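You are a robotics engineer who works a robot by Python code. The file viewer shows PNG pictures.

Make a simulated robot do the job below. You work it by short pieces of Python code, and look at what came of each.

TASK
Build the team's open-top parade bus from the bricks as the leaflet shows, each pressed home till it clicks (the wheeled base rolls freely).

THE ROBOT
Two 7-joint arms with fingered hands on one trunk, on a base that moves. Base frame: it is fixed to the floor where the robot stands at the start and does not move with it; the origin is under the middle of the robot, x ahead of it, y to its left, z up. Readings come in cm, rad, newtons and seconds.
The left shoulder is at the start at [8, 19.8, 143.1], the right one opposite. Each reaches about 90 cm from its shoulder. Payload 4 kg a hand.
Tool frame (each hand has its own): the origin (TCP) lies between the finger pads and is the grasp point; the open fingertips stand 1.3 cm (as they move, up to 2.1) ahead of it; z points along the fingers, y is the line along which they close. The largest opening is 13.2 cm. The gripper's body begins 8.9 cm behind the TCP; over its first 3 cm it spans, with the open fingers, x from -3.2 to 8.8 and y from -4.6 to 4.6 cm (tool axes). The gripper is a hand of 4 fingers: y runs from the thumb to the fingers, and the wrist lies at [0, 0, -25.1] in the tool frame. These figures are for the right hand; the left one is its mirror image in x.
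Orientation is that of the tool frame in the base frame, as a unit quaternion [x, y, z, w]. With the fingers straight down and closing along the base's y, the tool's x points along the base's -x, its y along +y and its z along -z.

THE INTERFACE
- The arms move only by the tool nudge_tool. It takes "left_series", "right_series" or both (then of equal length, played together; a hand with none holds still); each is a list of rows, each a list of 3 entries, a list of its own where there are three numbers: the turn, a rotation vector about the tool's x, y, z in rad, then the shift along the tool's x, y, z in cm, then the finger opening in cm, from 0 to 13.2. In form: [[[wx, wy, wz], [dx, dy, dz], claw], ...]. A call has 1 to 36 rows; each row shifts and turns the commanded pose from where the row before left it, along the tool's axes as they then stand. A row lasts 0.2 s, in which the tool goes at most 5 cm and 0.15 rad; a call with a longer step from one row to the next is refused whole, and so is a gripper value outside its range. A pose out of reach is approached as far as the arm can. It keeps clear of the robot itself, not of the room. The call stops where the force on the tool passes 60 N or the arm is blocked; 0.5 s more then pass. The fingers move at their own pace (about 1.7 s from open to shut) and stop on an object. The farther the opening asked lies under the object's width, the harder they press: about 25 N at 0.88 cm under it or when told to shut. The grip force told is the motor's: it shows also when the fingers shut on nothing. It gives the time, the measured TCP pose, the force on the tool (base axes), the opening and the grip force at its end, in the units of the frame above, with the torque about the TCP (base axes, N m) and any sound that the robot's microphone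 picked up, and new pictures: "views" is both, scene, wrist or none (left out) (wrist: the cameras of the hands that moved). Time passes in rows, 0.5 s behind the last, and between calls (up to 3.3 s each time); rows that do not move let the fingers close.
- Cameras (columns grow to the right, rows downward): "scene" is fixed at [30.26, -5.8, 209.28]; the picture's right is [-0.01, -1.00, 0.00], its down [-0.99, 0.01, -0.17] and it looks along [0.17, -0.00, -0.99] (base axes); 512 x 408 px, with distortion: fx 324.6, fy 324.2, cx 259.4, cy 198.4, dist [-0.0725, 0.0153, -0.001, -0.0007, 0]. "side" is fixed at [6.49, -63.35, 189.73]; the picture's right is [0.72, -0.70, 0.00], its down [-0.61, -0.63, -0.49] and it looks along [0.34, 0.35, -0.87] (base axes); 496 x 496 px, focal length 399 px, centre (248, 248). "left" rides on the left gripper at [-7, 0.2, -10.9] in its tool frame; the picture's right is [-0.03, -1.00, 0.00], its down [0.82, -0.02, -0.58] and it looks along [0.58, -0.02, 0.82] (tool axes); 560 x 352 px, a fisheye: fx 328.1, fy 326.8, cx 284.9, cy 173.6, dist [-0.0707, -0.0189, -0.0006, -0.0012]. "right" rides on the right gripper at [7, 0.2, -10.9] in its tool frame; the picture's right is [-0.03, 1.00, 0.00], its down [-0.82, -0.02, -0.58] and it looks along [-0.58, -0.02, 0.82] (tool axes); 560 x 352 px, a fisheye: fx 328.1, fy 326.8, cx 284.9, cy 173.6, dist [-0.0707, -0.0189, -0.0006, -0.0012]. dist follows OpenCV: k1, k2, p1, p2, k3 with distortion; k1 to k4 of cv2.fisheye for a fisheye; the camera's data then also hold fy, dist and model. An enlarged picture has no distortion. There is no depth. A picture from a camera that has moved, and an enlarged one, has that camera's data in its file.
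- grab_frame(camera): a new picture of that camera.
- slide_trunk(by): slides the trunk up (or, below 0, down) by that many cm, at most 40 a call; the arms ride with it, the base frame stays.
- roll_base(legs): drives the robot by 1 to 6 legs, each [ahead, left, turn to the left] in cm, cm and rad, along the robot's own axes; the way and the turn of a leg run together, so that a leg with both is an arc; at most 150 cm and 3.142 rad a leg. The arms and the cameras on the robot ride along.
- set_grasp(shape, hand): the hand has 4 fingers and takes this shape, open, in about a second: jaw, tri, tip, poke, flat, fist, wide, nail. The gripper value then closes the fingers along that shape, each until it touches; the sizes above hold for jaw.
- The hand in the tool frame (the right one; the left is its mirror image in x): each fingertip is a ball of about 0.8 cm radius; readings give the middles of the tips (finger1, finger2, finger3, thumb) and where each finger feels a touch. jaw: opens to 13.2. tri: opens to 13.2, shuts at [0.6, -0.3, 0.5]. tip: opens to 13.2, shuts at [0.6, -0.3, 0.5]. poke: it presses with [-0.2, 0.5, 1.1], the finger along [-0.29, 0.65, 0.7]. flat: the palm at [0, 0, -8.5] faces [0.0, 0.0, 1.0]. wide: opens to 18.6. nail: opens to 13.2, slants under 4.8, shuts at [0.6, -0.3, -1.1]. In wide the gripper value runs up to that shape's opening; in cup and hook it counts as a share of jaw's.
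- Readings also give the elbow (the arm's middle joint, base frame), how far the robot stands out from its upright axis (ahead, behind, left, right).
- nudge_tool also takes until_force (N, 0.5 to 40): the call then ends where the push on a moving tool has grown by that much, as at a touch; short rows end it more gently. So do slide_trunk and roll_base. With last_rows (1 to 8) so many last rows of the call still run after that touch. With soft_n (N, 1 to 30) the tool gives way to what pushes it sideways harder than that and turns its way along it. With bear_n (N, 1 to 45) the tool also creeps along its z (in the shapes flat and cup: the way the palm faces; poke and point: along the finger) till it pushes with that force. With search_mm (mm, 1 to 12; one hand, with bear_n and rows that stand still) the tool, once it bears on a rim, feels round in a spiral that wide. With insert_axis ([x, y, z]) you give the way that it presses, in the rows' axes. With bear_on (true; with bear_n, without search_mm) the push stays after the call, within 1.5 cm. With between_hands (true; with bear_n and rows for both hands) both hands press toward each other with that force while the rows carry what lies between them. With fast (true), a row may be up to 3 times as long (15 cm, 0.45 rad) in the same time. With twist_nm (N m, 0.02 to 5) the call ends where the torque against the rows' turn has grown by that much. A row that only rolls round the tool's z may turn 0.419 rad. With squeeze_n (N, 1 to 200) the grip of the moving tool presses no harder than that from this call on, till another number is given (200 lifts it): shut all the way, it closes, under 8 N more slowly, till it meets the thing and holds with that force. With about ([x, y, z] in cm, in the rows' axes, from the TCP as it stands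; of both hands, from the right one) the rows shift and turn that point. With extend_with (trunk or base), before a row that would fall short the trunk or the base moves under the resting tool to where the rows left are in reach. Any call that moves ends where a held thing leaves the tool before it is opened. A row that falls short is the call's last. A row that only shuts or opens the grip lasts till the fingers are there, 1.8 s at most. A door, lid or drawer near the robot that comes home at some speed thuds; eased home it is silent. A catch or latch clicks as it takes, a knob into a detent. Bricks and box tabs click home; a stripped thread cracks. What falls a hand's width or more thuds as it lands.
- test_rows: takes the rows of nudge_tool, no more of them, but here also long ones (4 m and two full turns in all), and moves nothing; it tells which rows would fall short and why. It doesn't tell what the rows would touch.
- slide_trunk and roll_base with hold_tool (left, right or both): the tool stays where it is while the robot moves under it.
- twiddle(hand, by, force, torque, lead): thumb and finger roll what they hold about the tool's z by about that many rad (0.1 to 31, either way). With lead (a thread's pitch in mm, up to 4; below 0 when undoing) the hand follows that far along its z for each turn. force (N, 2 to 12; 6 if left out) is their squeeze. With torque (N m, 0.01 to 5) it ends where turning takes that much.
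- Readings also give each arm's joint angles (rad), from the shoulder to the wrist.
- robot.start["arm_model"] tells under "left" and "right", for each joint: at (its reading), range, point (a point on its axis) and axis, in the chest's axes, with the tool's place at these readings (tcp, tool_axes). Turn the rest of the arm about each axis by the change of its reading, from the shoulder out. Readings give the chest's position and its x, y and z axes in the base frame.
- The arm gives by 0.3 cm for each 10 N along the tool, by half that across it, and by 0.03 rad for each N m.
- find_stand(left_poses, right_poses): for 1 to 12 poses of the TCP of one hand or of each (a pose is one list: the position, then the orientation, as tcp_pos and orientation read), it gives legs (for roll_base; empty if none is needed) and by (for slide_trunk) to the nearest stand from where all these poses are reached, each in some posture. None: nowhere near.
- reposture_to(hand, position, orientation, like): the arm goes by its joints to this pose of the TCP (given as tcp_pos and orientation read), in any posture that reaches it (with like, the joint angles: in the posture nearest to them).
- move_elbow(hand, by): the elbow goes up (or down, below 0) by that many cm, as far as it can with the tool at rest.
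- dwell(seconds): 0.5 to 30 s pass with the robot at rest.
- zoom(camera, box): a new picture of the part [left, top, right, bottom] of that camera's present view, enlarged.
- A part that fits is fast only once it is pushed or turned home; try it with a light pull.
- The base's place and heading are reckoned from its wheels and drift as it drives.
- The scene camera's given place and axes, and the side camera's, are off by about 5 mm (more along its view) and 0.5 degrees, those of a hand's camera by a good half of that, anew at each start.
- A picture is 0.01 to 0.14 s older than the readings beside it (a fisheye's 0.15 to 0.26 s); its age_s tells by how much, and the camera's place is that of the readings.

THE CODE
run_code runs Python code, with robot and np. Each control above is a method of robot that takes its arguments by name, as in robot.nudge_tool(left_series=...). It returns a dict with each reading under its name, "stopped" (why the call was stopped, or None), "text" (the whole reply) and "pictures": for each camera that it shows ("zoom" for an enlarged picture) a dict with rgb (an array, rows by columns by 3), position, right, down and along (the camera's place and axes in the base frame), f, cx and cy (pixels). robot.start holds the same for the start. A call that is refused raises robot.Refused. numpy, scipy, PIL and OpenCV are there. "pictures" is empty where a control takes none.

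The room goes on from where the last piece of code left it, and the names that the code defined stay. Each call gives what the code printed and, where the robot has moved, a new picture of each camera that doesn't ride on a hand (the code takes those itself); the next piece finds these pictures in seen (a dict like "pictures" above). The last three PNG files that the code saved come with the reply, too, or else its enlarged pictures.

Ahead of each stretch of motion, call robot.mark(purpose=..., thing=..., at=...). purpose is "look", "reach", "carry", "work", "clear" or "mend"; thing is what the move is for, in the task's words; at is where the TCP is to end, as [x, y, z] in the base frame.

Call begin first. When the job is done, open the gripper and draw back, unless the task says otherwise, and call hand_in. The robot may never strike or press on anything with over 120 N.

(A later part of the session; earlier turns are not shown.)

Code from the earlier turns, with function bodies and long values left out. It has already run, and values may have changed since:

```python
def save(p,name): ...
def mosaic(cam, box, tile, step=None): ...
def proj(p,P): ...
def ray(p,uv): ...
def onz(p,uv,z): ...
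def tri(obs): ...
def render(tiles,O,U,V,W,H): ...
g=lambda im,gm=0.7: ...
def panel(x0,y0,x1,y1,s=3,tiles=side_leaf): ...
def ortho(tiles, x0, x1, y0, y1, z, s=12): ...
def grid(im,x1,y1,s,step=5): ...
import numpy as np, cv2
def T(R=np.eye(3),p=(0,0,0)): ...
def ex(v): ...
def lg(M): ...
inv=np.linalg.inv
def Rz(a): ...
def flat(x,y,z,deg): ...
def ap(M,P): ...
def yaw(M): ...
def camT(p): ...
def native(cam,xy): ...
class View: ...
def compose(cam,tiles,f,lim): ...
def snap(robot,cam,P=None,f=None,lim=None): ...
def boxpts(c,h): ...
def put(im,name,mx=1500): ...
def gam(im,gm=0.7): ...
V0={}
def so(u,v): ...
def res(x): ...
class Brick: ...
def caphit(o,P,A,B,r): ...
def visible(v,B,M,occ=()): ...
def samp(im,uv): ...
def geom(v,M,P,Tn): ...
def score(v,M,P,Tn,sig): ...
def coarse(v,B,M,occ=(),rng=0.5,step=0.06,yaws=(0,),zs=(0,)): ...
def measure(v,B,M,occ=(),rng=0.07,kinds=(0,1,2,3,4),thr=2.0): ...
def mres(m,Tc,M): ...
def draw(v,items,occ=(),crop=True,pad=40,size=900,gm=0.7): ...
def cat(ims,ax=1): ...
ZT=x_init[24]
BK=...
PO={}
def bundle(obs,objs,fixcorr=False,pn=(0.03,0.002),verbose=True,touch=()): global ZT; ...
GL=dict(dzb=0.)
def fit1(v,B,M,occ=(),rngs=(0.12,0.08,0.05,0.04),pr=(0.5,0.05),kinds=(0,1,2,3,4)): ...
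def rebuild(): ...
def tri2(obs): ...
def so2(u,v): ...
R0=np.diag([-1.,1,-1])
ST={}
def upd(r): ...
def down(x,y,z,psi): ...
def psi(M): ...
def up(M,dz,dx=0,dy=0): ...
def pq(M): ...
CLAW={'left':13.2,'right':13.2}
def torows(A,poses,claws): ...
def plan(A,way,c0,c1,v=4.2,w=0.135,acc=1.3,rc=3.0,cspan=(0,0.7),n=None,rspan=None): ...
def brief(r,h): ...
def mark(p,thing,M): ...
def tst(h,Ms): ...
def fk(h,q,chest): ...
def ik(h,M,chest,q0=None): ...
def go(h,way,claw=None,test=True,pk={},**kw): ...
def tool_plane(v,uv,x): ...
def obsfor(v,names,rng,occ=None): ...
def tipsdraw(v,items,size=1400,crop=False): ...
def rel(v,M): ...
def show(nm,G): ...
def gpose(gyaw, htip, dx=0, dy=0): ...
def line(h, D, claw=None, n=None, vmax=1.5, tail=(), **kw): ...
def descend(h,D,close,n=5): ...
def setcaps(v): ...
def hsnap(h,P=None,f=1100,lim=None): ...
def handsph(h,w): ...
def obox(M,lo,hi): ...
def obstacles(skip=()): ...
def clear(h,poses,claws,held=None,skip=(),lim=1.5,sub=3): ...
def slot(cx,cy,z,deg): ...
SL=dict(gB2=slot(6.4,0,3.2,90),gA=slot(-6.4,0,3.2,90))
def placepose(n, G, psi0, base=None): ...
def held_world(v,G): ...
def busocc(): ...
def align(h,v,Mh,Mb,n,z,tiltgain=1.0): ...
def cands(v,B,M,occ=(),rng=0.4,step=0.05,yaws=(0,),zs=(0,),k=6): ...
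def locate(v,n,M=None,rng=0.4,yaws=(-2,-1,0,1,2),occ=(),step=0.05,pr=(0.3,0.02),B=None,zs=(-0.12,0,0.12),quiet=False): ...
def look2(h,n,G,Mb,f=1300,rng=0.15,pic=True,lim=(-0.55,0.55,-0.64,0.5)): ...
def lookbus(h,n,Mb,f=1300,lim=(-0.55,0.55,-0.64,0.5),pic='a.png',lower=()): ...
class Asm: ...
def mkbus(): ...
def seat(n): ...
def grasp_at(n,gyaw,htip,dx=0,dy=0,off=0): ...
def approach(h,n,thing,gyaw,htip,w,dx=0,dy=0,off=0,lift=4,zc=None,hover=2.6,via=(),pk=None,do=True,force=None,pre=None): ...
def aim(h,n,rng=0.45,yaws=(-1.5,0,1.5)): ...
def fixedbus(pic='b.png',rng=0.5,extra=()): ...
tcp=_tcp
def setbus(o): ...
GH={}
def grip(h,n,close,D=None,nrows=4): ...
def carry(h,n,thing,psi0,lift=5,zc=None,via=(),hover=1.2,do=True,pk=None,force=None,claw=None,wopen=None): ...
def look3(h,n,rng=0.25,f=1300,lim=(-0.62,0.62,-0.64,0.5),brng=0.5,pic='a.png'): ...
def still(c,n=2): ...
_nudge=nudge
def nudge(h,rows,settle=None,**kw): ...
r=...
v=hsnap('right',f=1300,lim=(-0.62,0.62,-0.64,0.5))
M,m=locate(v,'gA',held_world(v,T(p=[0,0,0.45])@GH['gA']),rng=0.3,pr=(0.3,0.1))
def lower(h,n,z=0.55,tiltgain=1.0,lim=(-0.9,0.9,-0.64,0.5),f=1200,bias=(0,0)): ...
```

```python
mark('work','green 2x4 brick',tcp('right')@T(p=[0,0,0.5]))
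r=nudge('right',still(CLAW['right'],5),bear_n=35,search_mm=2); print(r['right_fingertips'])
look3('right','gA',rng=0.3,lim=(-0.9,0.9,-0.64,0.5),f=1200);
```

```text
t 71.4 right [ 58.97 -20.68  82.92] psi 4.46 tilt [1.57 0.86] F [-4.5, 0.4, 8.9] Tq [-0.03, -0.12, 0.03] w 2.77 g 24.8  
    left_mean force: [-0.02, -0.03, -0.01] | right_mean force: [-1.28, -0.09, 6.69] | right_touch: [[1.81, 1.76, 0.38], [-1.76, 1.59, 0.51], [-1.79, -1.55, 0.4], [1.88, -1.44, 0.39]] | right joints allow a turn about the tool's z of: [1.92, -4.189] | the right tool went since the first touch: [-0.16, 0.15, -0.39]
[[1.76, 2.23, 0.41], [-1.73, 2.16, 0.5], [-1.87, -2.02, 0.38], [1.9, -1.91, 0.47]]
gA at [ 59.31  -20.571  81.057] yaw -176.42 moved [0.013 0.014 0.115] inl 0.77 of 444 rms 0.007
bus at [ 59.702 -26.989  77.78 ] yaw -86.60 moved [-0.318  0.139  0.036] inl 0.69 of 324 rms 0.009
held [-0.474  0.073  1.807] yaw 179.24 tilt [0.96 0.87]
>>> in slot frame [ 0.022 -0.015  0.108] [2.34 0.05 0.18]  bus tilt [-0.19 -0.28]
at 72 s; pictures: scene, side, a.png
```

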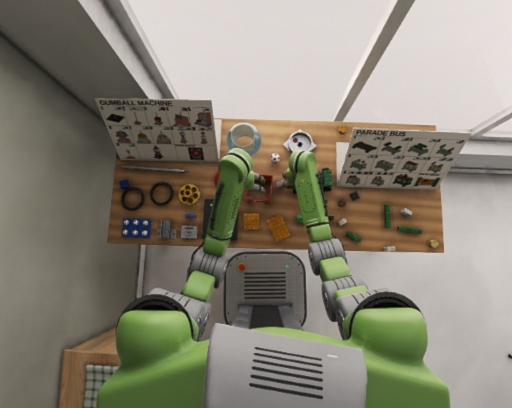

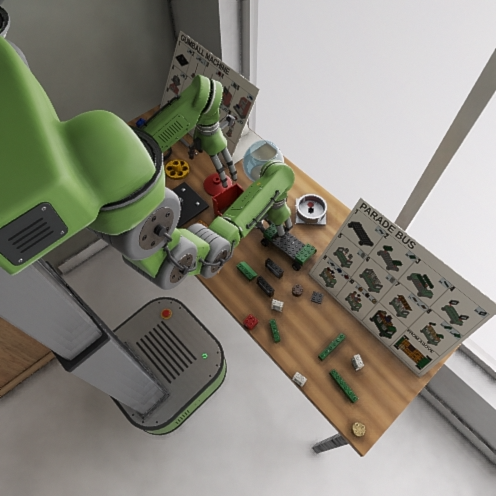

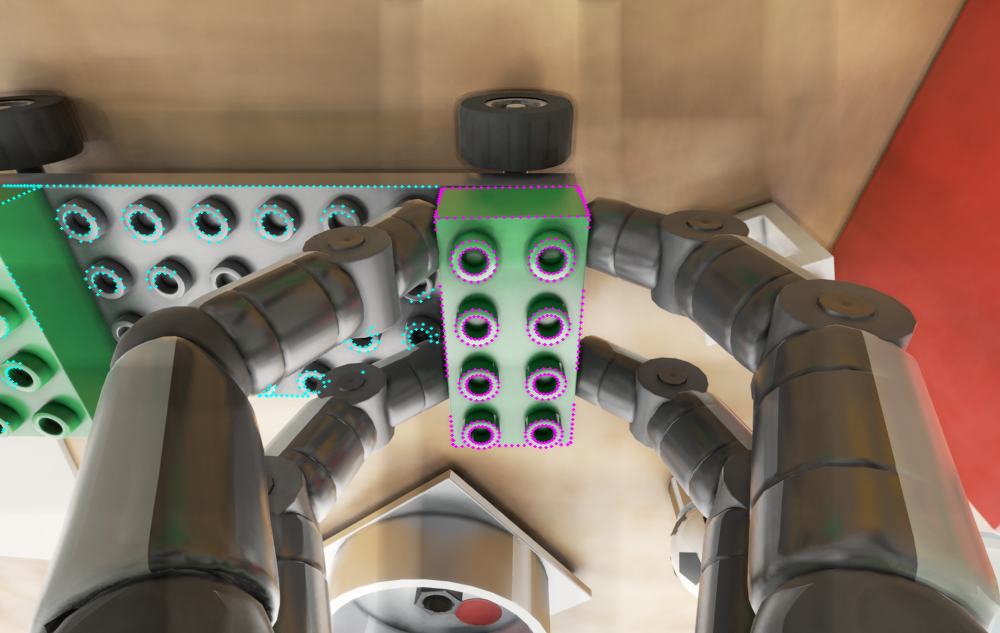

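```python
def press(h,force,travel=2.0,free=0.0,D0=None,ff=0.2,step=0.2,tiltff=0.0,**kw):
    """straight down in the base frame; past the free way the rows lean back toward the shoulder against the arm's give"""
    A=tcp(h); c=CLAW[h]; sh=np.array(ST['chest position'])+[7.8,19.8 if h=='left' else -19.8,0]; rad=A[:3,3]-sh; rad[2]=0; rad/=np.linalg.norm(rad)
    M0=A if D0 is None else A@D0; ps=[] if D0 is None else [M0]
    for s in np.arange(step,travel+1e-6,step):
        o=max(0,s-free); ps.append(T(p=np.array([0,0,-s])-rad*ff*o)@M0@ex(np.r_[0,0,0,0,tiltff*o,0]))
    r=nudge(h,torows(A,ps,[c]*len(ps)),until_force=force,**kw); print(r[h+'_fingertips']); GL['click']='click' in r['text']; return r
v,Mh,Mb=GL['look']; D0=align('right',v,Mh,Mb,'gA',0.1); print(lg(D0))
D0=T(p=[0.12,0,0])@D0
press('right',28,travel=2.0,D0=D0)
look3('right','gA',rng=0.3,lim=(-0.9,0.9,-0.64,0.5),f=1200);
```

```text
[-0.023 -0.088  0.013 -0.041  0.     0.003]
t 74.0 right [ 59.11 -20.77  82.91] psi 4.47 tilt [-0.15  0.91] F [0.0, -0.9, 3.7] Tq [-0.13, -0.08, -0.05] w 2.84 g 25.3 STOP stopped in row 10 (right hand): the force on the tool changed by as much as was asked; the commanded pose now lies on the row's line, as far along as the tool got
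    right_touch: [[1.91, 1.65, 0.44], [-1.71, 1.72, 0.51], [-1.79, -1.49, 0.47], [1.8, -1.47, 0.51]] | right joints allow a turn about the tool's z of: [1.92, -4.014] | stopped in row 10 (right hand): the force on the tool changed by as much as was asked; the commanded pose now lies on the row's line, as far along as the tool got
[[1.83, 2.24, 0.45], [-1.73, 2.16, 0.5], [-1.84, -1.89, 0.43], [1.9, -1.91, 0.47]]
gA at [ 59.479 -20.618  80.972] yaw -176.61 moved [ 0.     0.012 -0.018] inl 0.77 of 445 rms 0.007
bus at [ 59.846 -27.02   77.684] yaw -86.76 moved [-0.174  0.109 -0.06 ] inl 0.70 of 299 rms 0.009
held [-0.476  0.084  1.825] yaw 179.04 tilt [1.74 0.42]
>>> in slot frame [ 0.019 -0.008  0.095] [ 1.54 -0.21  0.16]  bus tilt [-0.23 -0.07]
at 74 s; pictures: scene, side, a.png
```

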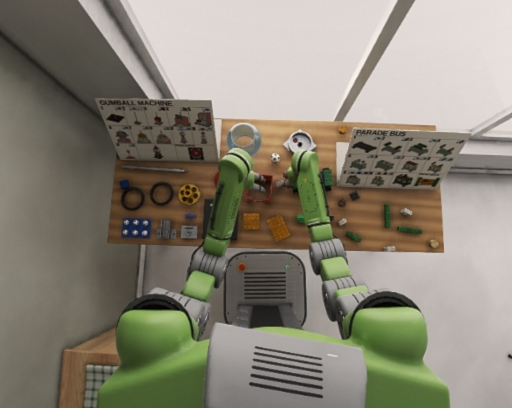

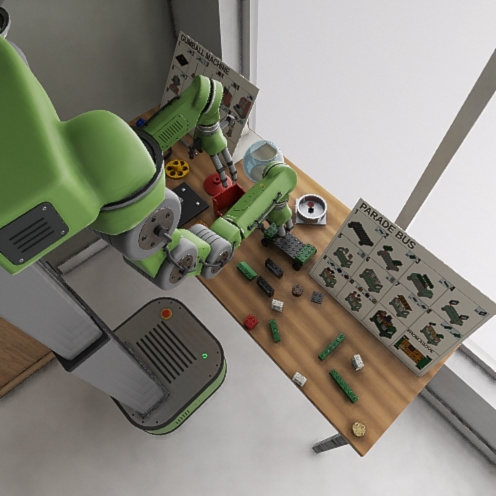

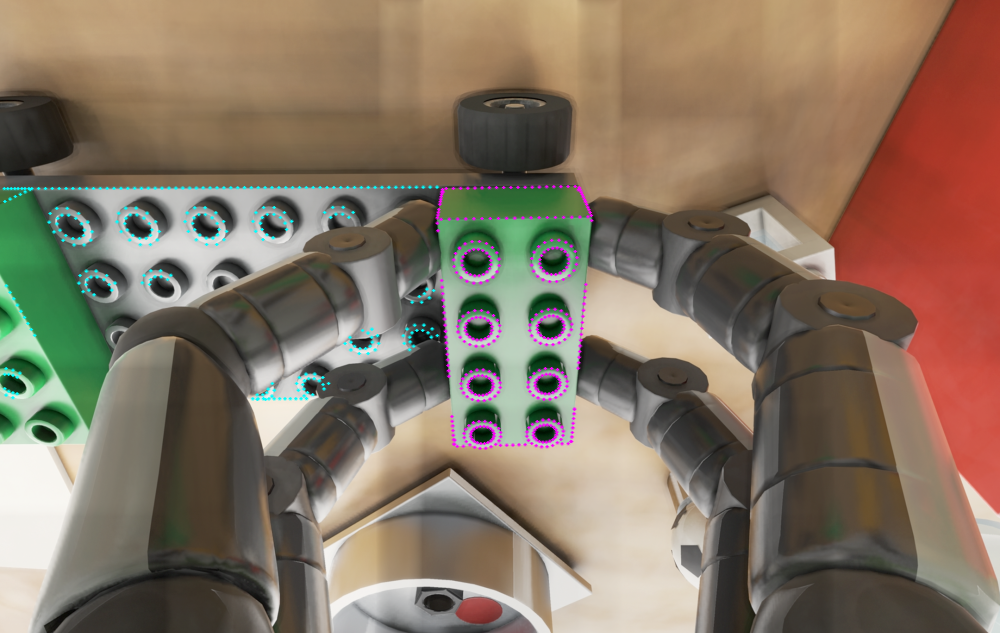

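```python
mark('work','green 2x4 brick',tcp('right'))
r=nudge('right',[[[0,0,0],[0,0,0],3.7],[[0,0,0],[0,0,-0.2],3.7],[[0,0,0],[0,0,-0.2],3.7],[[0,0,0],[0,0,0],3.7],[[0,0,0],[0,0,0],1.9]],settle=1); print(r['right_fingertips'])
GH['gA']=T(p=[0,0,0.35])@GH['gA']
look3('right','gA',rng=0.2,lim=(-0.9,0.9,-0.64,0.5),f=1200,pic=None)
assert 2.05<GH['gA'][2,3]<2.4
press('right',36,travel=2.6,ff=0.22)
look3('right','gA',rng=0.3,lim=(-0.9,0.9,-0.64,0.5),f=1200);
```

```text
t 77.1 right [ 59.12 -20.71  83.07] psi 4.25 tilt [-0.39  1.36] F [-1.1, -0.3, -0.2] Tq [0.03, 0.02, -0.03] w 2.85 g 25.1  
    left_mean force: [0.14, -0.35, -0.27] | right_mean force: [-0.03, -0.12, 1.29] | right_touch: [[1.8, 1.73, 0.37], [-1.82, 1.72, 0.37], [-1.82, -1.44, 0.47], [1.91, -1.37, 0.42]] | right joints allow a turn about the tool's z of: [1.92, -4.014]
[[1.82, 2.21, 0.38], [-1.82, 2.2, 0.34], [-1.76, -2.0, 0.37], [1.9, -1.91, 0.47]]
gA at [ 59.51  -20.711  80.952] yaw -176.45 moved [0.144 0.016 0.134] inl 0.77 of 425 rms 0.007
bus at [ 59.888 -27.123  77.68 ] yaw -86.57 moved [-0.133  0.005 -0.063] inl 0.71 of 303 rms 0.009
held [-0.617  0.09   2.037] yaw 179.21 tilt [2.18 0.98]
>>> in slot frame [ 0.014 -0.012  0.095] [ 1.57 -0.2   0.13]  bus tilt [-0.35 -0.21]
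Traceback (most recent call last):
  File "code43", line 6, in <module>
    assert 2.05<GH['gA'][2,3]<2.4
           ^^^^^^^^^^^^^^^^^^^^^^
AssertionError
at 77 s; pictures: scene, side, 646_zoom.png, 647_zoom.png, 648_zoom.png
```

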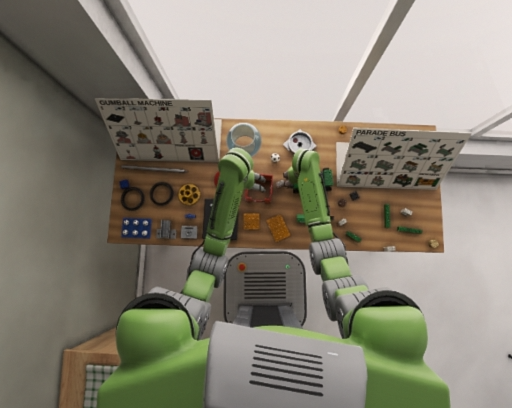

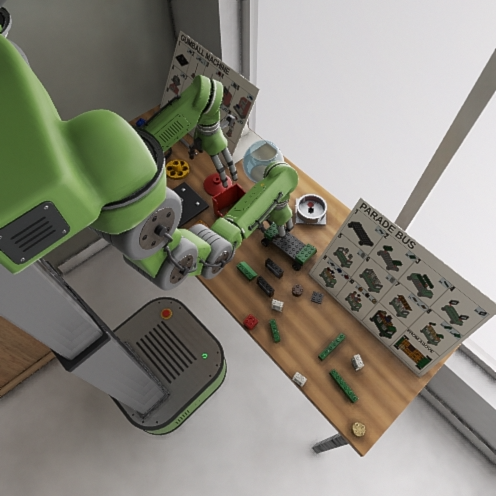

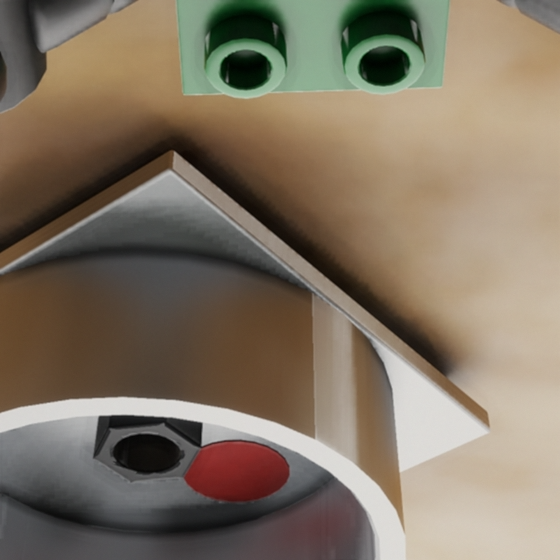

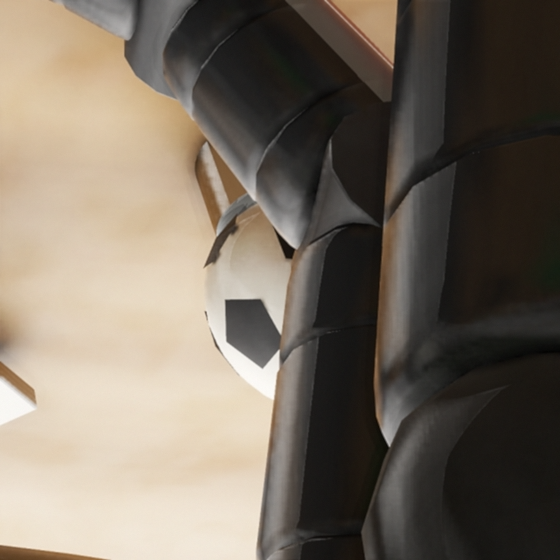

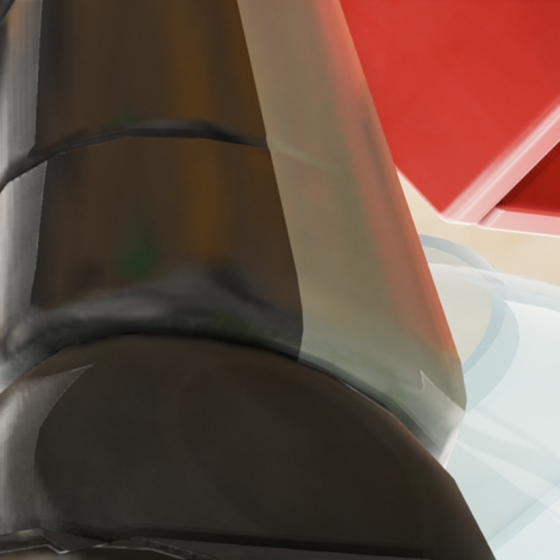

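```python
press('right',36,travel=2.6,ff=0.2)
look3('right','gA',rng=0.3,lim=(-0.9,0.9,-0.64,0.5),f=1200);
```

```text
t 80.1 right [ 59.19 -20.7   83.04] psi 4.13 tilt [-0.48  0.56] F [-2.0, -0.1, 5.7] Tq [0.01, 0.02, -0.03] w 3.08 g 24.9 STOP stopped in row 12 (right hand): the force on the tool changed by as much as was asked; the commanded pose now lies on the row's line, as far along as the tool got
    right_touch: [[1.84, 1.7, 0.31], [-1.83, 1.59, 0.35], [-1.82, -1.52, 0.46], [1.87, -1.48, 0.36]] | right joints allow a turn about the tool's z of: [1.92, -4.014] | stopped in row 12 (right hand): the force on the tool changed by as much as was asked; the commanded pose now lies on the row's line, as far along as the tool got
[[1.82, 2.21, 0.38], [-1.84, 2.09, 0.37], [-1.76, -2.0, 0.37], [1.88, -1.9, 0.28]]
gA at [ 59.76  -20.593  80.989] yaw -176.70 moved [-0.016 -0.048  0.161] inl 0.77 of 428 rms 0.007
bus at [ 60.115 -26.999  77.731] yaw -86.81 moved [ 0.094  0.129 -0.013] inl 0.71 of 285 rms 0.009
held [-0.596  0.044  1.875] yaw 179.23 tilt [2.26 0.66]
>>> in slot frame [ 0.015 -0.011  0.068] [1.64 0.32 0.11]  bus tilt [-0.3  -0.09]
at 80 s; pictures: scene, side, a.png
```

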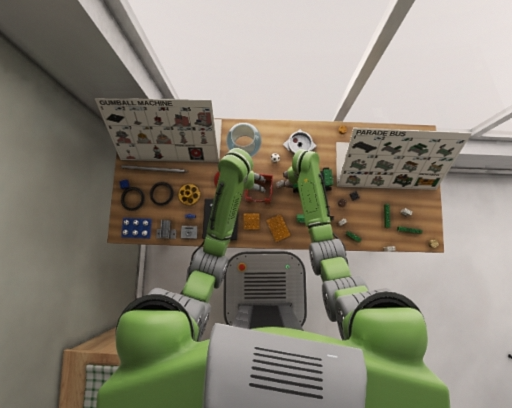

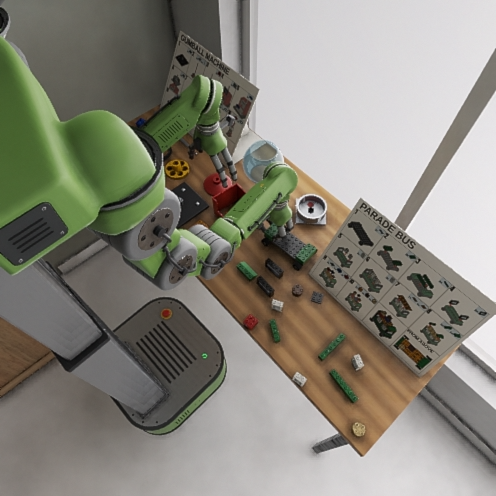

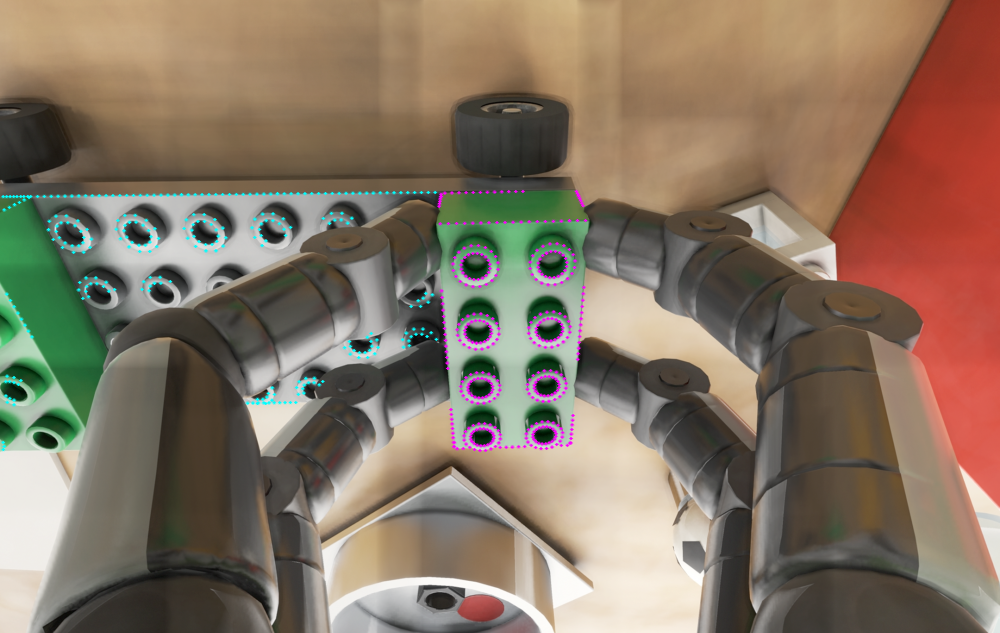

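```python
def toppress(h,n,force=40,w=0.3,wopen=None,off=(0,0),hs=0.42+0.75,ff=0.2,tiltff=0.0,travel=3.4,gy=None,gap=0.55):
    v,Mh,Mb=GL['look']; Tb=rel(v,Mb@SL[n]); B=BK[n]
    gy=round(yaw(inv(Tb)@T(R0))/90)*90 if gy is None else gy
    Pc=Tb@gpose(gy,B.h+hs+0.15)@T(p=[off[0],off[1],0]); top=Pc@T(p=[0,0,-gap]); d=lg(top); print('to top',d)
    mark('work',GL['thing'],tcp(h)@Pc); wopen=wopen or CLAW[h]+1.8
    lat=lambda a,b:ex(np.r_[d[:2]*b,d[2]*a,d[3:]*b])
    ps=[np.eye(4),lat(.4,0),lat(.85,.2),lat(1,.7),lat(1,1),lat(1,1)]
    r=nudge(h,torows(np.eye(4),ps,[wopen]*4+[max(w,wopen-1.2),w]),settle=0); print(r[h+'_fingertips'])
    return press(h,force,travel=travel,free=gap,ff=ff,tiltff=tiltff,step=0.25)
GL['thing']='green 2x4 brick'
toppress('right','gA',wopen=3.8)
def check(h,n,lim=(-0.9,0.9,-0.64,0.5),f=1200,pic='a.png'):
    v=hsnap(h,f=f,lim=lim)
    Mb,m2=locate(v,'bus',PO['base'],occ=[(BK[n],PO['base']@SL[n])],rng=0.55,yaws=(-1,0,1))
    Mh,m1=locate(v,n,Mb@SL[n],rng=0.15,yaws=(0,),pr=(0.3,0.1))
    E=lg(inv(Mb@SL[n])@Mh); print('>>> in slot frame',E[:3],np.degrees(E[3:]).round(2)); GL['look']=(v,Mh,Mb); GL['E']=E
    if pic: put(draw(v,[(BK[n],Mh),(BK['bus'],Mb)],crop=False,size=1000),pic)
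check('right','gA')
```

```text
to top [-0.587  0.078 -2.346  0.011 -0.006  0.016]
t 84.9 right [ 59.78 -20.49  84.92] psi 3.21 tilt [-0.01  0.46] F [0.7, -0.2, -0.4] Tq [0.03, -0.02, -0.01] w 0.75 g 17.2 STOP stopped in row 6 (right hand): the held thing left the tool; the commanded pose is now the measured one
    right joints allow a turn about the tool's z of: [1.92, -4.014] | stopped in row 6 (right hand): the held thing left the tool; the commanded pose is now the measured one
[[1.87, 0.54, 0.19], [-1.79, 0.53, 0.25], [-1.81, -0.65, 0.23], [1.78, -0.6, 0.2]]
t 87.8 right [ 59.47 -20.53  82.93] psi 3.09 tilt [0.11 0.  ] F [-0.6, 0.6, 27.1] Tq [-0.08, 0.22, -0.02] w 0.44 g 0.1  
    right_touch: [[1.93, 0.72, 1.4], [-1.5, 0.77, 1.39], [-1.53, -0.77, 1.43], [1.86, -0.97, 1.41]] | right joints allow a turn about the tool's z of: [1.92, -4.189]
[[1.77, 0.88, 0.49], [-1.81, 0.91, 0.53], [-1.8, -0.93, 0.51], [1.92, -0.86, 0.51]]
bus at [ 60.15  -26.88   77.897] yaw -87.18 moved [0.129 0.248 0.153] inl 0.39 of 315 rms 0.009
gA at [ 59.991 -20.441  81.273] yaw -177.48 moved [0.155 0.024 0.223] inl 0.19 of 317 rms 0.012
>>> in slot frame [-0.156 -0.014  0.223] [ 1.14  0.98 -0.31]
at 88 s; pictures: scene, side, a.png
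```

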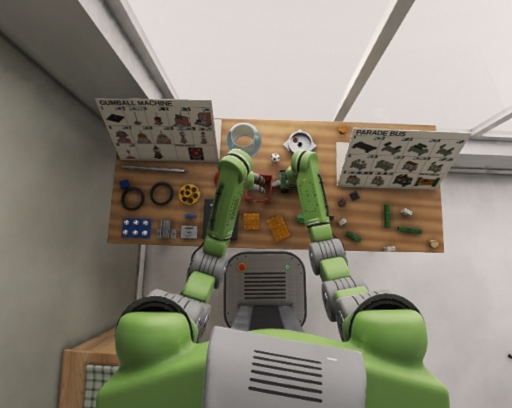

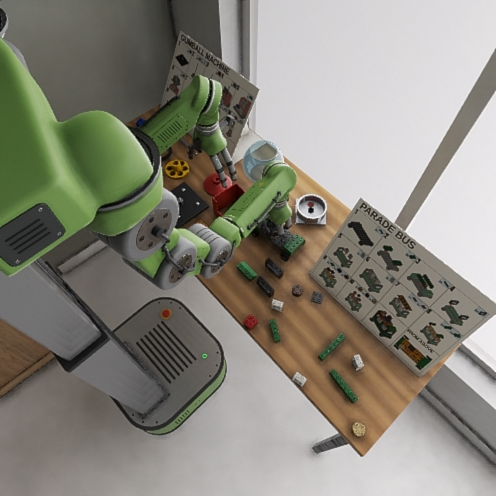

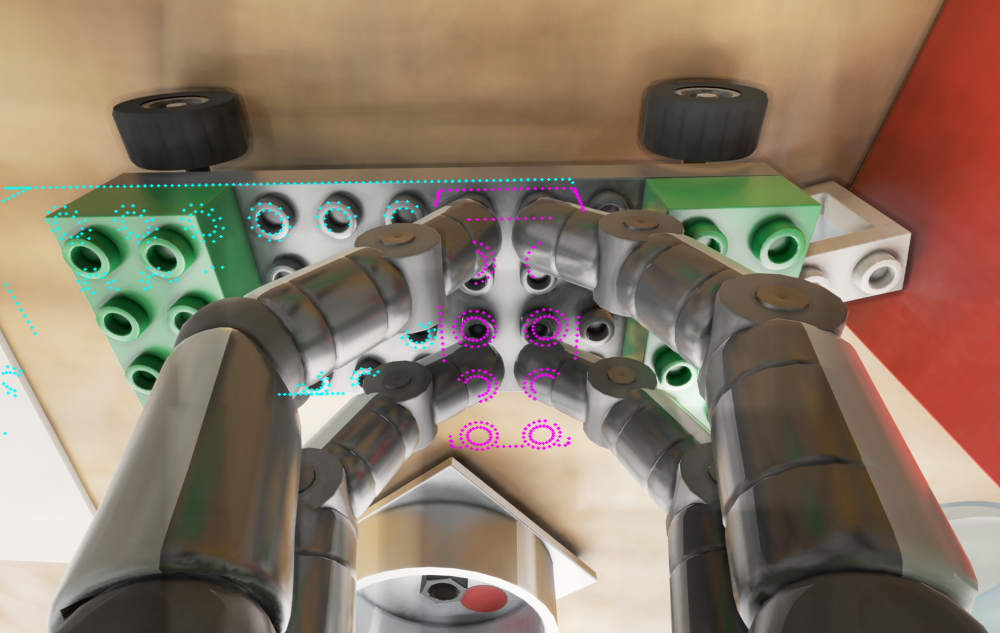

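```python
PO['base']=PO['base']@T(p=[-4.8,0,0])
v=hsnap('right',f=1100); 
Mb,m2=locate(v,'bus',PO['base'],occ=[(BK['gA'],PO['base']@SL['gA'])],rng=0.7,yaws=(-1,0,1))
Mh,m1=locate(v,'gA',Mb@SL['gA'],rng=0.15,yaws=(0,),pr=(0.3,0.1)); E=lg(inv(Mb@SL['gA'])@Mh); print(E[:3],np.degrees(E[3:]))
put(draw(v,[(BK['gA'],Mh),(BK['bus'],Mb),(BK['w1'],PO['w1'])],crop=False,size=1500),'a.png')
P=boxpts([58,-14,82],[12,16,5]); vs=snap(robot,'scene',P); vd=snap(robot,'side',P)
def crop(v,P,size=700):
    u=v.proj(P); x0,y0=np.maximum(u.min(0).astype(int),0); x1,y1=u.max(0).astype(int); im=v.img[y0:y1,x0:x1]; k=size/max(im.shape); return cv2.resize(im,None,fx=k,fy=k,interpolation=cv2.INTER_CUBIC)
put(cat([cat([crop(V0['scene'],P),crop(vs,P)]),cat([crop(V0['side'],P),crop(vd,P)])],0),'b.png')
vl=snap(robot,'left',f=900,lim=(-0.3,1.1,-0.68,0.1)); put(gam(vl.img),'c.png',1100)
```

```text
bus at [ 59.884 -22.044  77.917] yaw -86.92 moved [0.127 0.292 0.174] inl 0.63 of 437 rms 0.009
gA at [ 59.573 -15.631  81.111] yaw -176.86 moved [ 0.033  0.03  -0.022] inl 0.54 of 174 rms 0.009
[-0.034 -0.028 -0.022] [ 1.745 -0.26   0.062]
at 88 s; pictures: a.png, b.png, c.png
```

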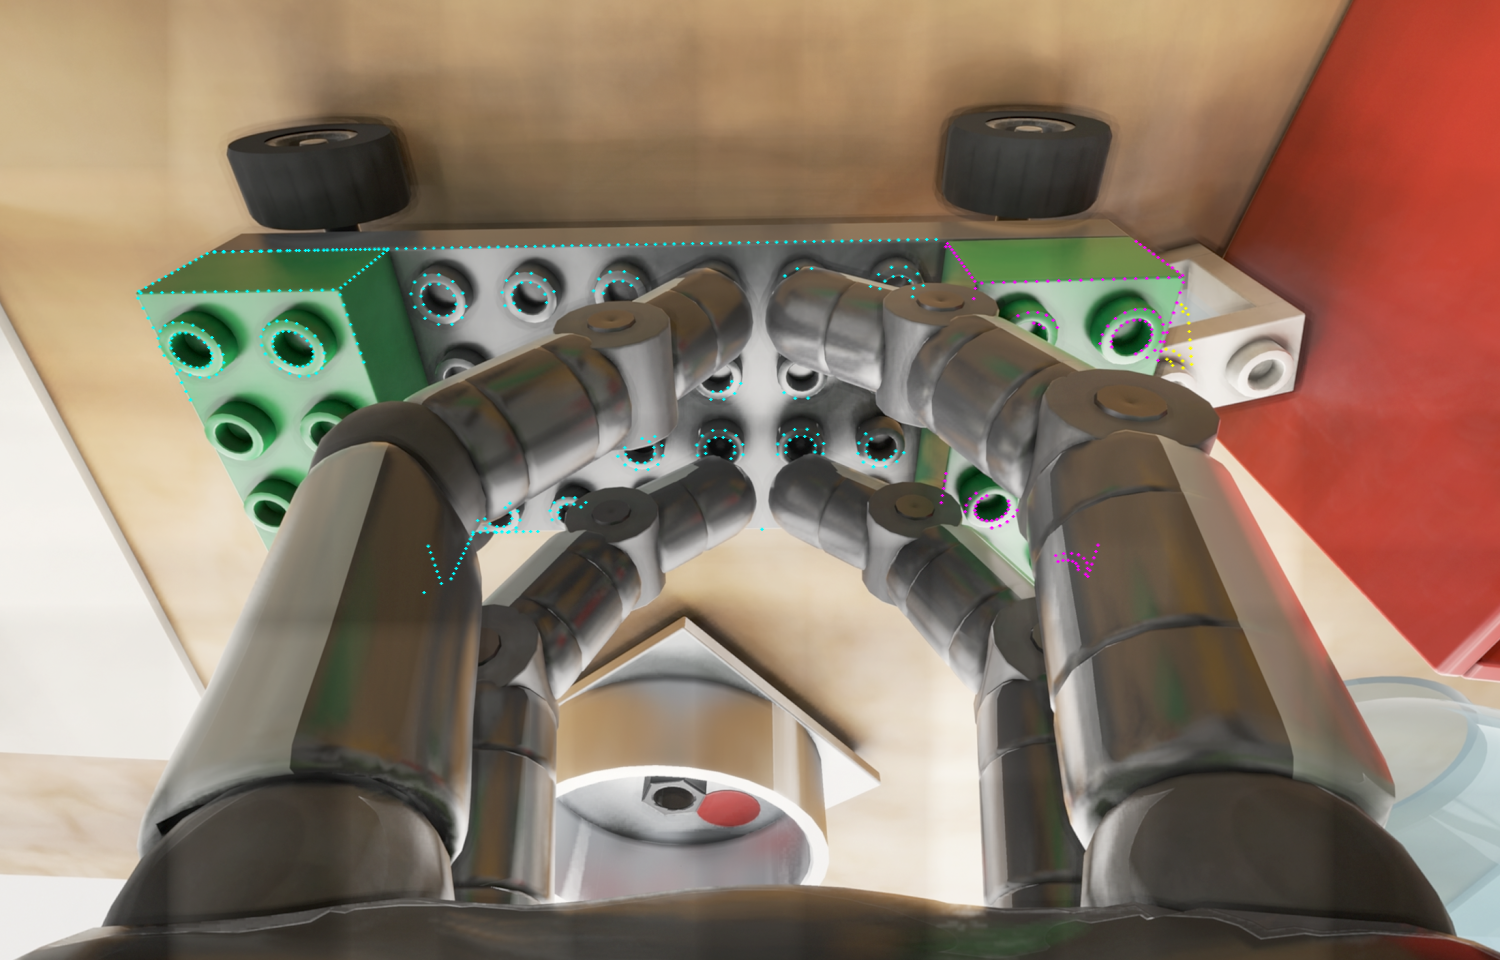

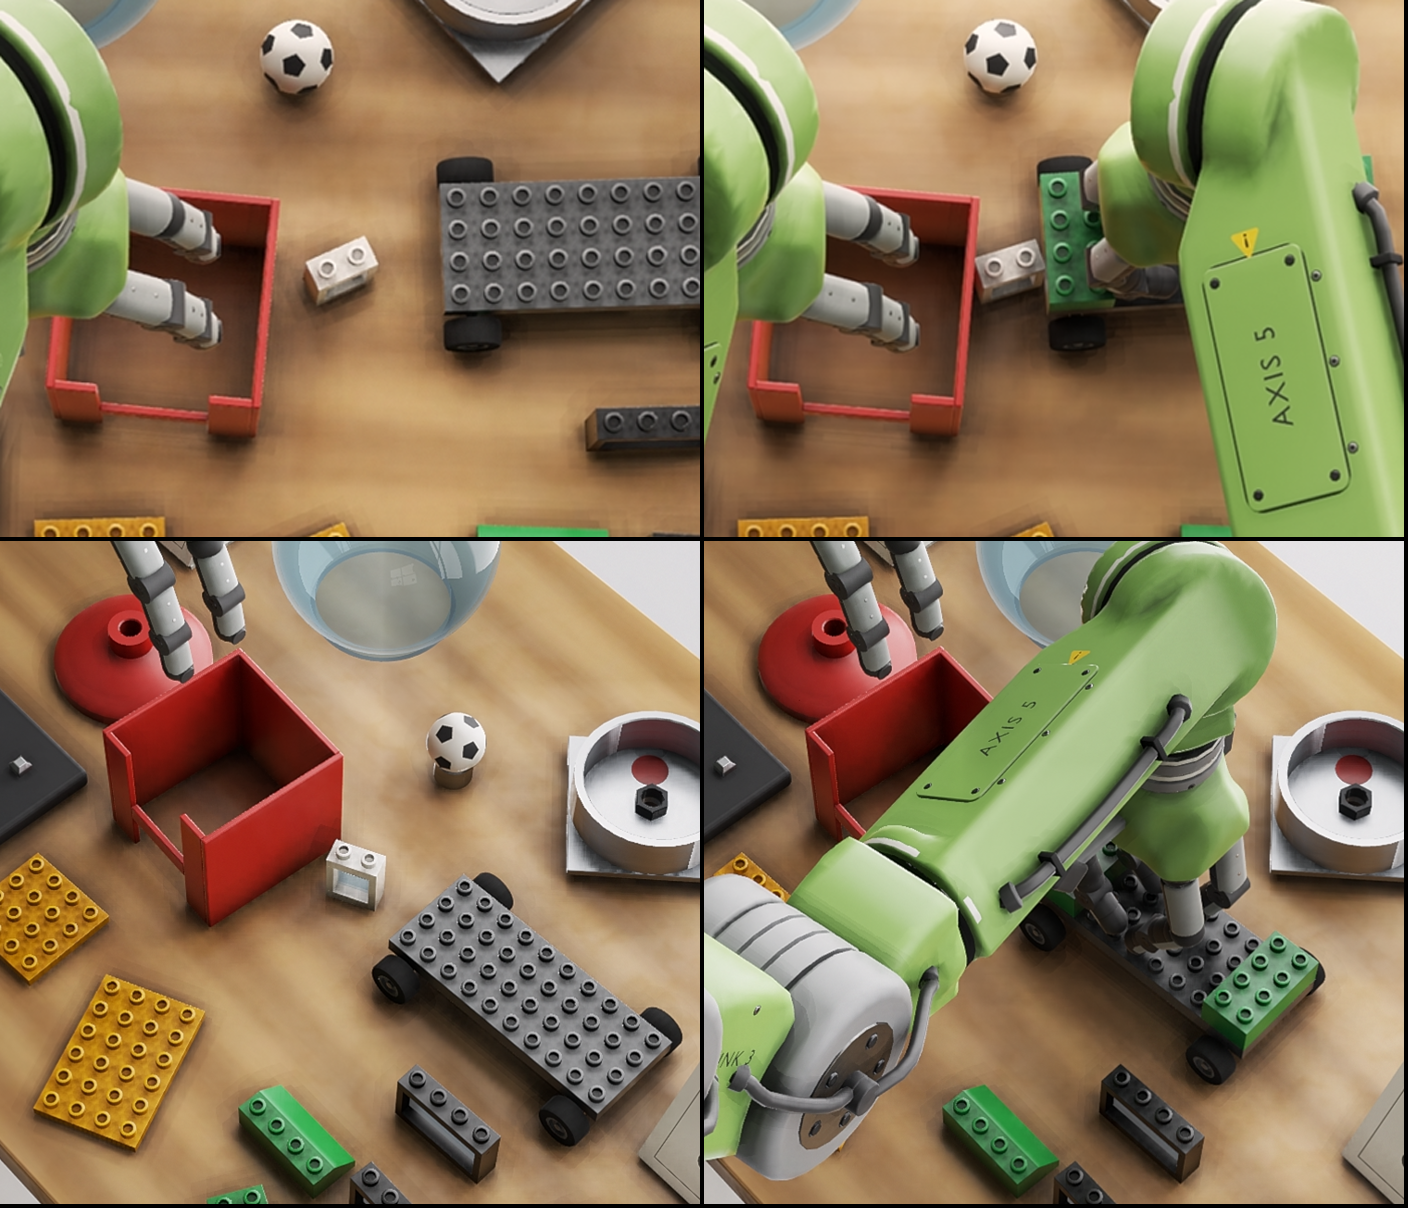

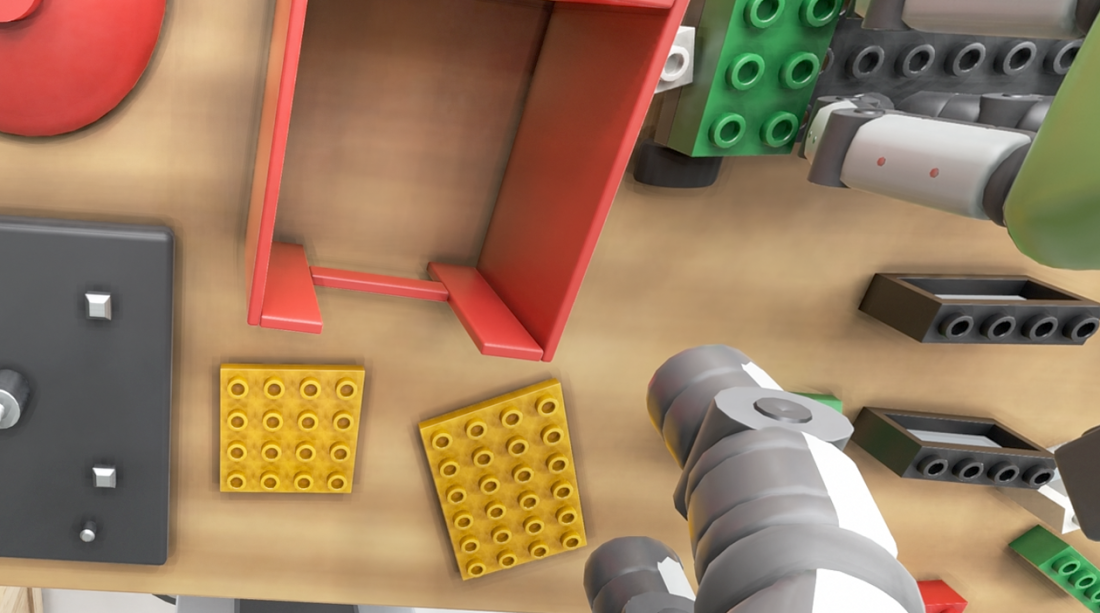

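```python
PO['base']=flat(Mb[0,3],Mb[1,3],ZT,yaw(Mb))
mark('mend','wheeled base',tcp('right')@T(p=[0,-4.4,0]))
c=CLAW['right']; n=9; u=np.arange(0,n+1)/n; s=np.diff(u*u*(3-2*u))*4.4
rows=still(c,3)+[[[0,0,0],[0,-float(k),0],c] for k in s]+still(c,3)
r=nudge('right',rows,bear_n=4); print(r['right_fingertips'])
PO['base']=PO['base']@T(p=[4.4,0,0])
check('right','gA')
```

```text
t 91.0 right [ 59.41 -25.16  83.02] psi 3.21 tilt [0.1  0.46] F [0.3, -0.2, 4.9] Tq [-0.05, -0.04, 0.02] w 0.29 g 0.1  
    left_mean force: [-0.03, -0.01, -0.03] | right_mean force: [-0.06, 0.02, 3.93] | right_touch: [-, [-1.7, 0.72, 1.53], [-1.71, -0.92, 1.53], -] | right joints allow a turn about the tool's z of: [1.92, -4.014]
[[1.83, 0.98, 0.56], [-1.8, 0.8, 0.49], [-1.87, -1.14, 0.45], [1.77, -1.01, 0.56]]
bus at [ 60.239 -26.766  77.849] yaw -87.01 moved [ 0.118 -0.328  0.105] inl 0.65 of 439 rms 0.009
gA at [ 59.933 -20.349  81.041] yaw -176.90 moved [ 0.032  0.028 -0.013] inl 0.52 of 158 rms 0.008
>>> in slot frame [-0.033 -0.026 -0.013] [ 1.6  -0.26  0.11]
at 91 s; pictures: scene, side, a.png
```

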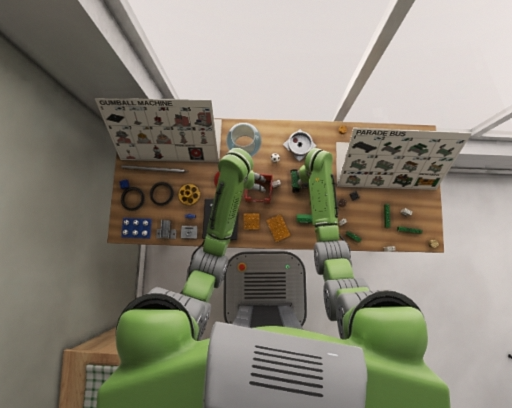

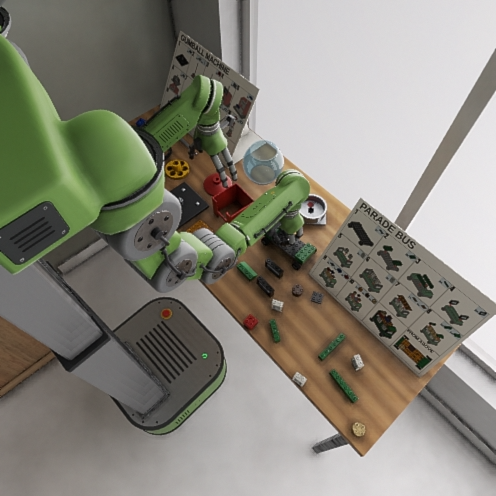

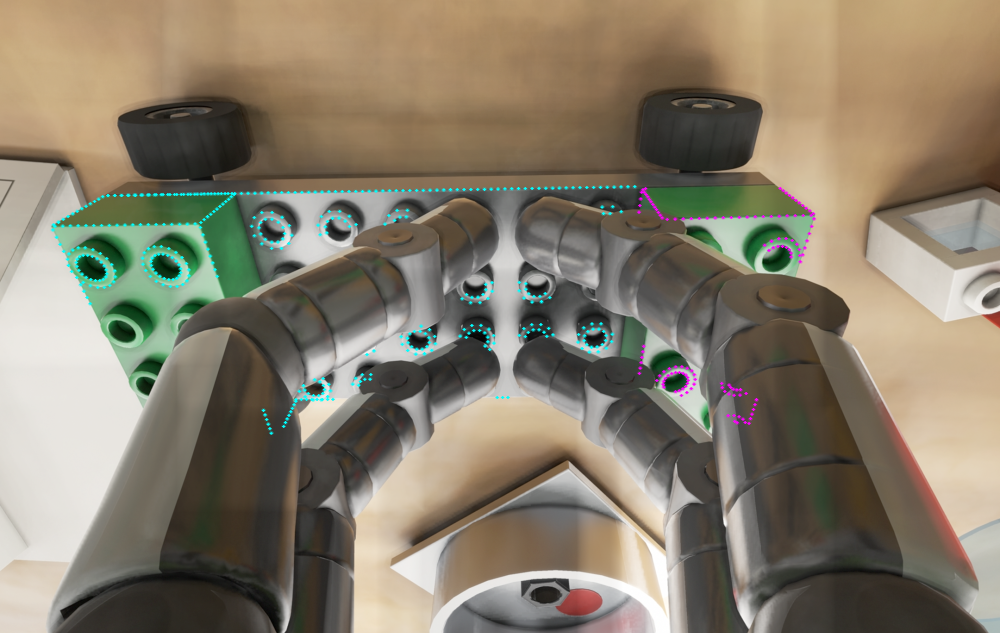

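```python
TIPZ=1.55
def over(h,n,off=(0,0),gap=0.5,gy=None,w=None,wopen=None,rise=None):
    """closed tips to just over the brick's studs"""
    v,Mh,Mb=GL['look']; Tb=rel(v,Mb@SL[n]); B=BK[n]
    gy=round(yaw(inv(Tb)@T(R0))/90)*90 if gy is None else gy
    top=Tb@T(Rz(np.radians(gy))@R0,[0,0,B.h+0.42+TIPZ+gap])@T(p=[off[0],off[1],0]); d=lg(top); print('to top',d)
    lat=lambda a,b:ex(np.r_[d[:2]*b,d[2]*a,d[3:]*b]); c=CLAW[h]
    if wopen is None: ps=[lat(.15,0),lat(.5,0),lat(.9,.02),lat(1.05,.25),lat(1.05,.65),lat(1,.92),lat(1,1)]; cl=[c]*7
    else: ps=[np.eye(4),lat(.25,0),lat(.7,0),lat(1,.4),lat(1,1),lat(1,1)]; cl=[wopen]*5+[w]
    r=nudge(h,torows(np.eye(4),ps,cl)); print(r[h+'_fingertips']); return r
PO['base']=flat(GL['look'][2][0,3],GL['look'][2][1,3],ZT,yaw(GL['look'][2]))
mark('mend','green 2x4 brick',ap(PO['base']@SL['gA'],[0,0,3.9]))
over('right','gA'); check('right','gA')
show('slot in tool',rel(GL['look'][0],GL['look'][2]@SL['gA']))
```

```text
to top [-0.574  4.761 -2.342 -0.002 -0.008  0.004]
t 92.9 right [ 59.85 -20.37  85.23] psi 3.32 tilt [-0.34 -0.01] F [-0.7, -0.4, 0.2] Tq [0.01, -0.02, -0.01] w 0.32 g 0.0  
    left_mean force: [0.17, 0.06, 0.32] | right_mean force: [-0.2, 0.42, -0.54] | right joints allow a turn about the tool's z of: [1.92, -4.014]
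[[1.83, 0.98, 0.56], [-1.71, 1.07, 0.62], [-1.85, -1.06, 0.61], [1.77, -1.01, 0.56]]
bus at [ 60.065 -26.84   77.745] yaw -87.21 moved [-0.173 -0.074  0.001] inl 0.72 of 568 rms 0.009
gA at [ 59.752 -20.434  81.   ] yaw -177.05 moved [-0.007  0.014  0.054] inl 0.68 of 218 rms 0.008
>>> in slot frame [ 0.007 -0.014  0.054] [1.43 0.07 0.16]
slot in tool [-0.087 -0.149  4.331] yaw 179.53 tilt [ 0.39 -0.02]
at 93 s; pictures: scene, side, a.png
```

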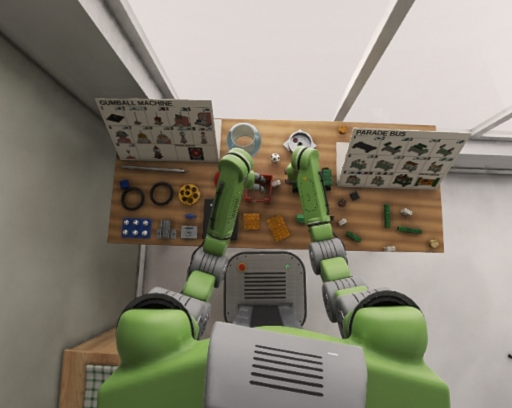

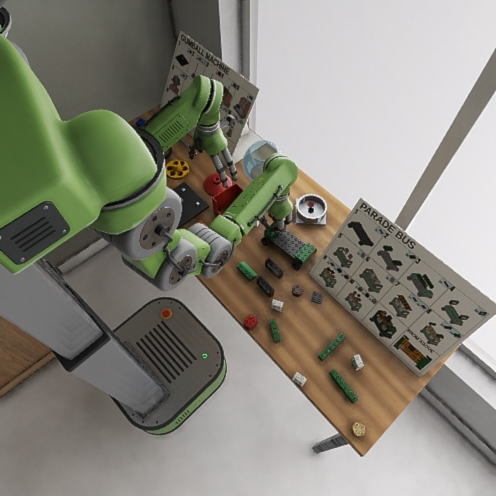

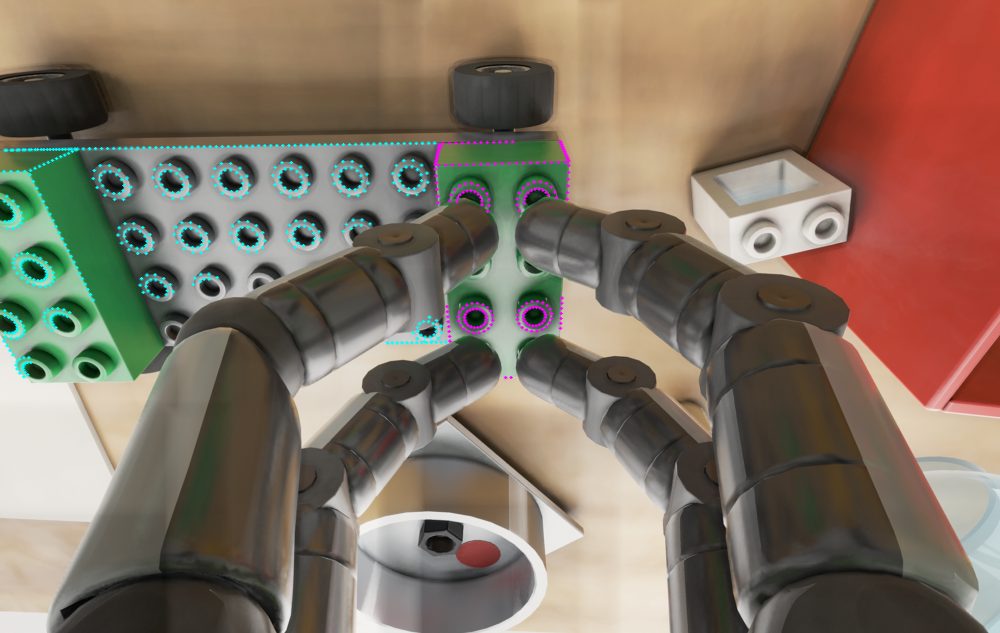

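```python
def push(h,dz,lat=(0,0,0),ff=0.2,n=2):
    A=tcp(h); sh=np.array(ST['chest position'])+[7.8,19.8 if h=='left' else -19.8,0]; rad=A[:3,3]-sh; rad[2]=0; rad/=np.linalg.norm(rad)
    d=A[:3,:3].T@(np.array([0,0,-dz])-rad*ff*dz+np.array(lat))/n
    r=nudge(h,[[[0,0,0],[float(k) for k in d],CLAW[h]]]*n,settle=0); return r,'click' in r['text'],r[h+'_contact_force'][2]
mark('work','green 2x4 brick',tcp('right')@T(p=[0,0,0.6]))
push('right',0.3,lat=(0,-0.3,0),ff=0,n=1)
for i in range(7):
    r,ck,F=push('right',0.8 if i==0 else 0.35,n=3 if i==0 else 1)
    if ck or F>42 or r['stopped']: break
check('right','gA')
```

```text
t 93.6 right [ 59.72 -20.57  85.11] psi 3.32 tilt [-0.45 -0.13] F [-0.8, -0.4, 3.4] Tq [0.0, -0.06, -0.03] w 0.32 g 0.0  
    right_touch: [-, [-2.03, 0.8, 1.52], [-2.16, -0.78, 1.4], -] | right joints allow a turn about the tool's z of: [1.92, -4.014]
t 94.6 right [ 59.8  -20.66  84.96] psi 3.09 tilt [-0.45 -0.47] F [-1.7, 0.6, 16.8] Tq [-0.01, 0.0, -0.04] w 0.47 g 0.1  
    right_touch: [[2.15, 0.71, 1.34], [-2.21, 0.79, 1.43], [-2.08, -0.77, 1.27], [2.11, -1.07, 1.28]] | right joints allow a turn about the tool's z of: [1.92, -4.014]
t 95.3 right [ 59.82 -20.46  84.89] psi 3.09 tilt [-0.45 -0.47] F [-3.2, -0.3, 23.0] Tq [0.02, 0.04, -0.1] w 0.37 g 0.0  
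    right_touch: [[2.16, 0.64, 1.35], [-2.24, 0.75, 1.45], [-2.0, -0.74, 1.33], [2.22, -1.21, 1.4]] | right joints allow a turn about the tool's z of: [1.92, -4.189] | heard: click
bus at [ 60.115 -26.815  77.836] yaw -87.25 moved [-0.123 -0.049  0.093] inl 0.72 of 514 rms 0.009
gA at [ 59.817 -20.394  81.025] yaw -177.00 moved [ 0.     0.024 -0.004] inl 0.66 of 216 rms 0.008
>>> in slot frame [-0.001 -0.024 -0.004] [-0.14  0.08  0.26]
at 95 s; pictures: scene, side, a.png
```

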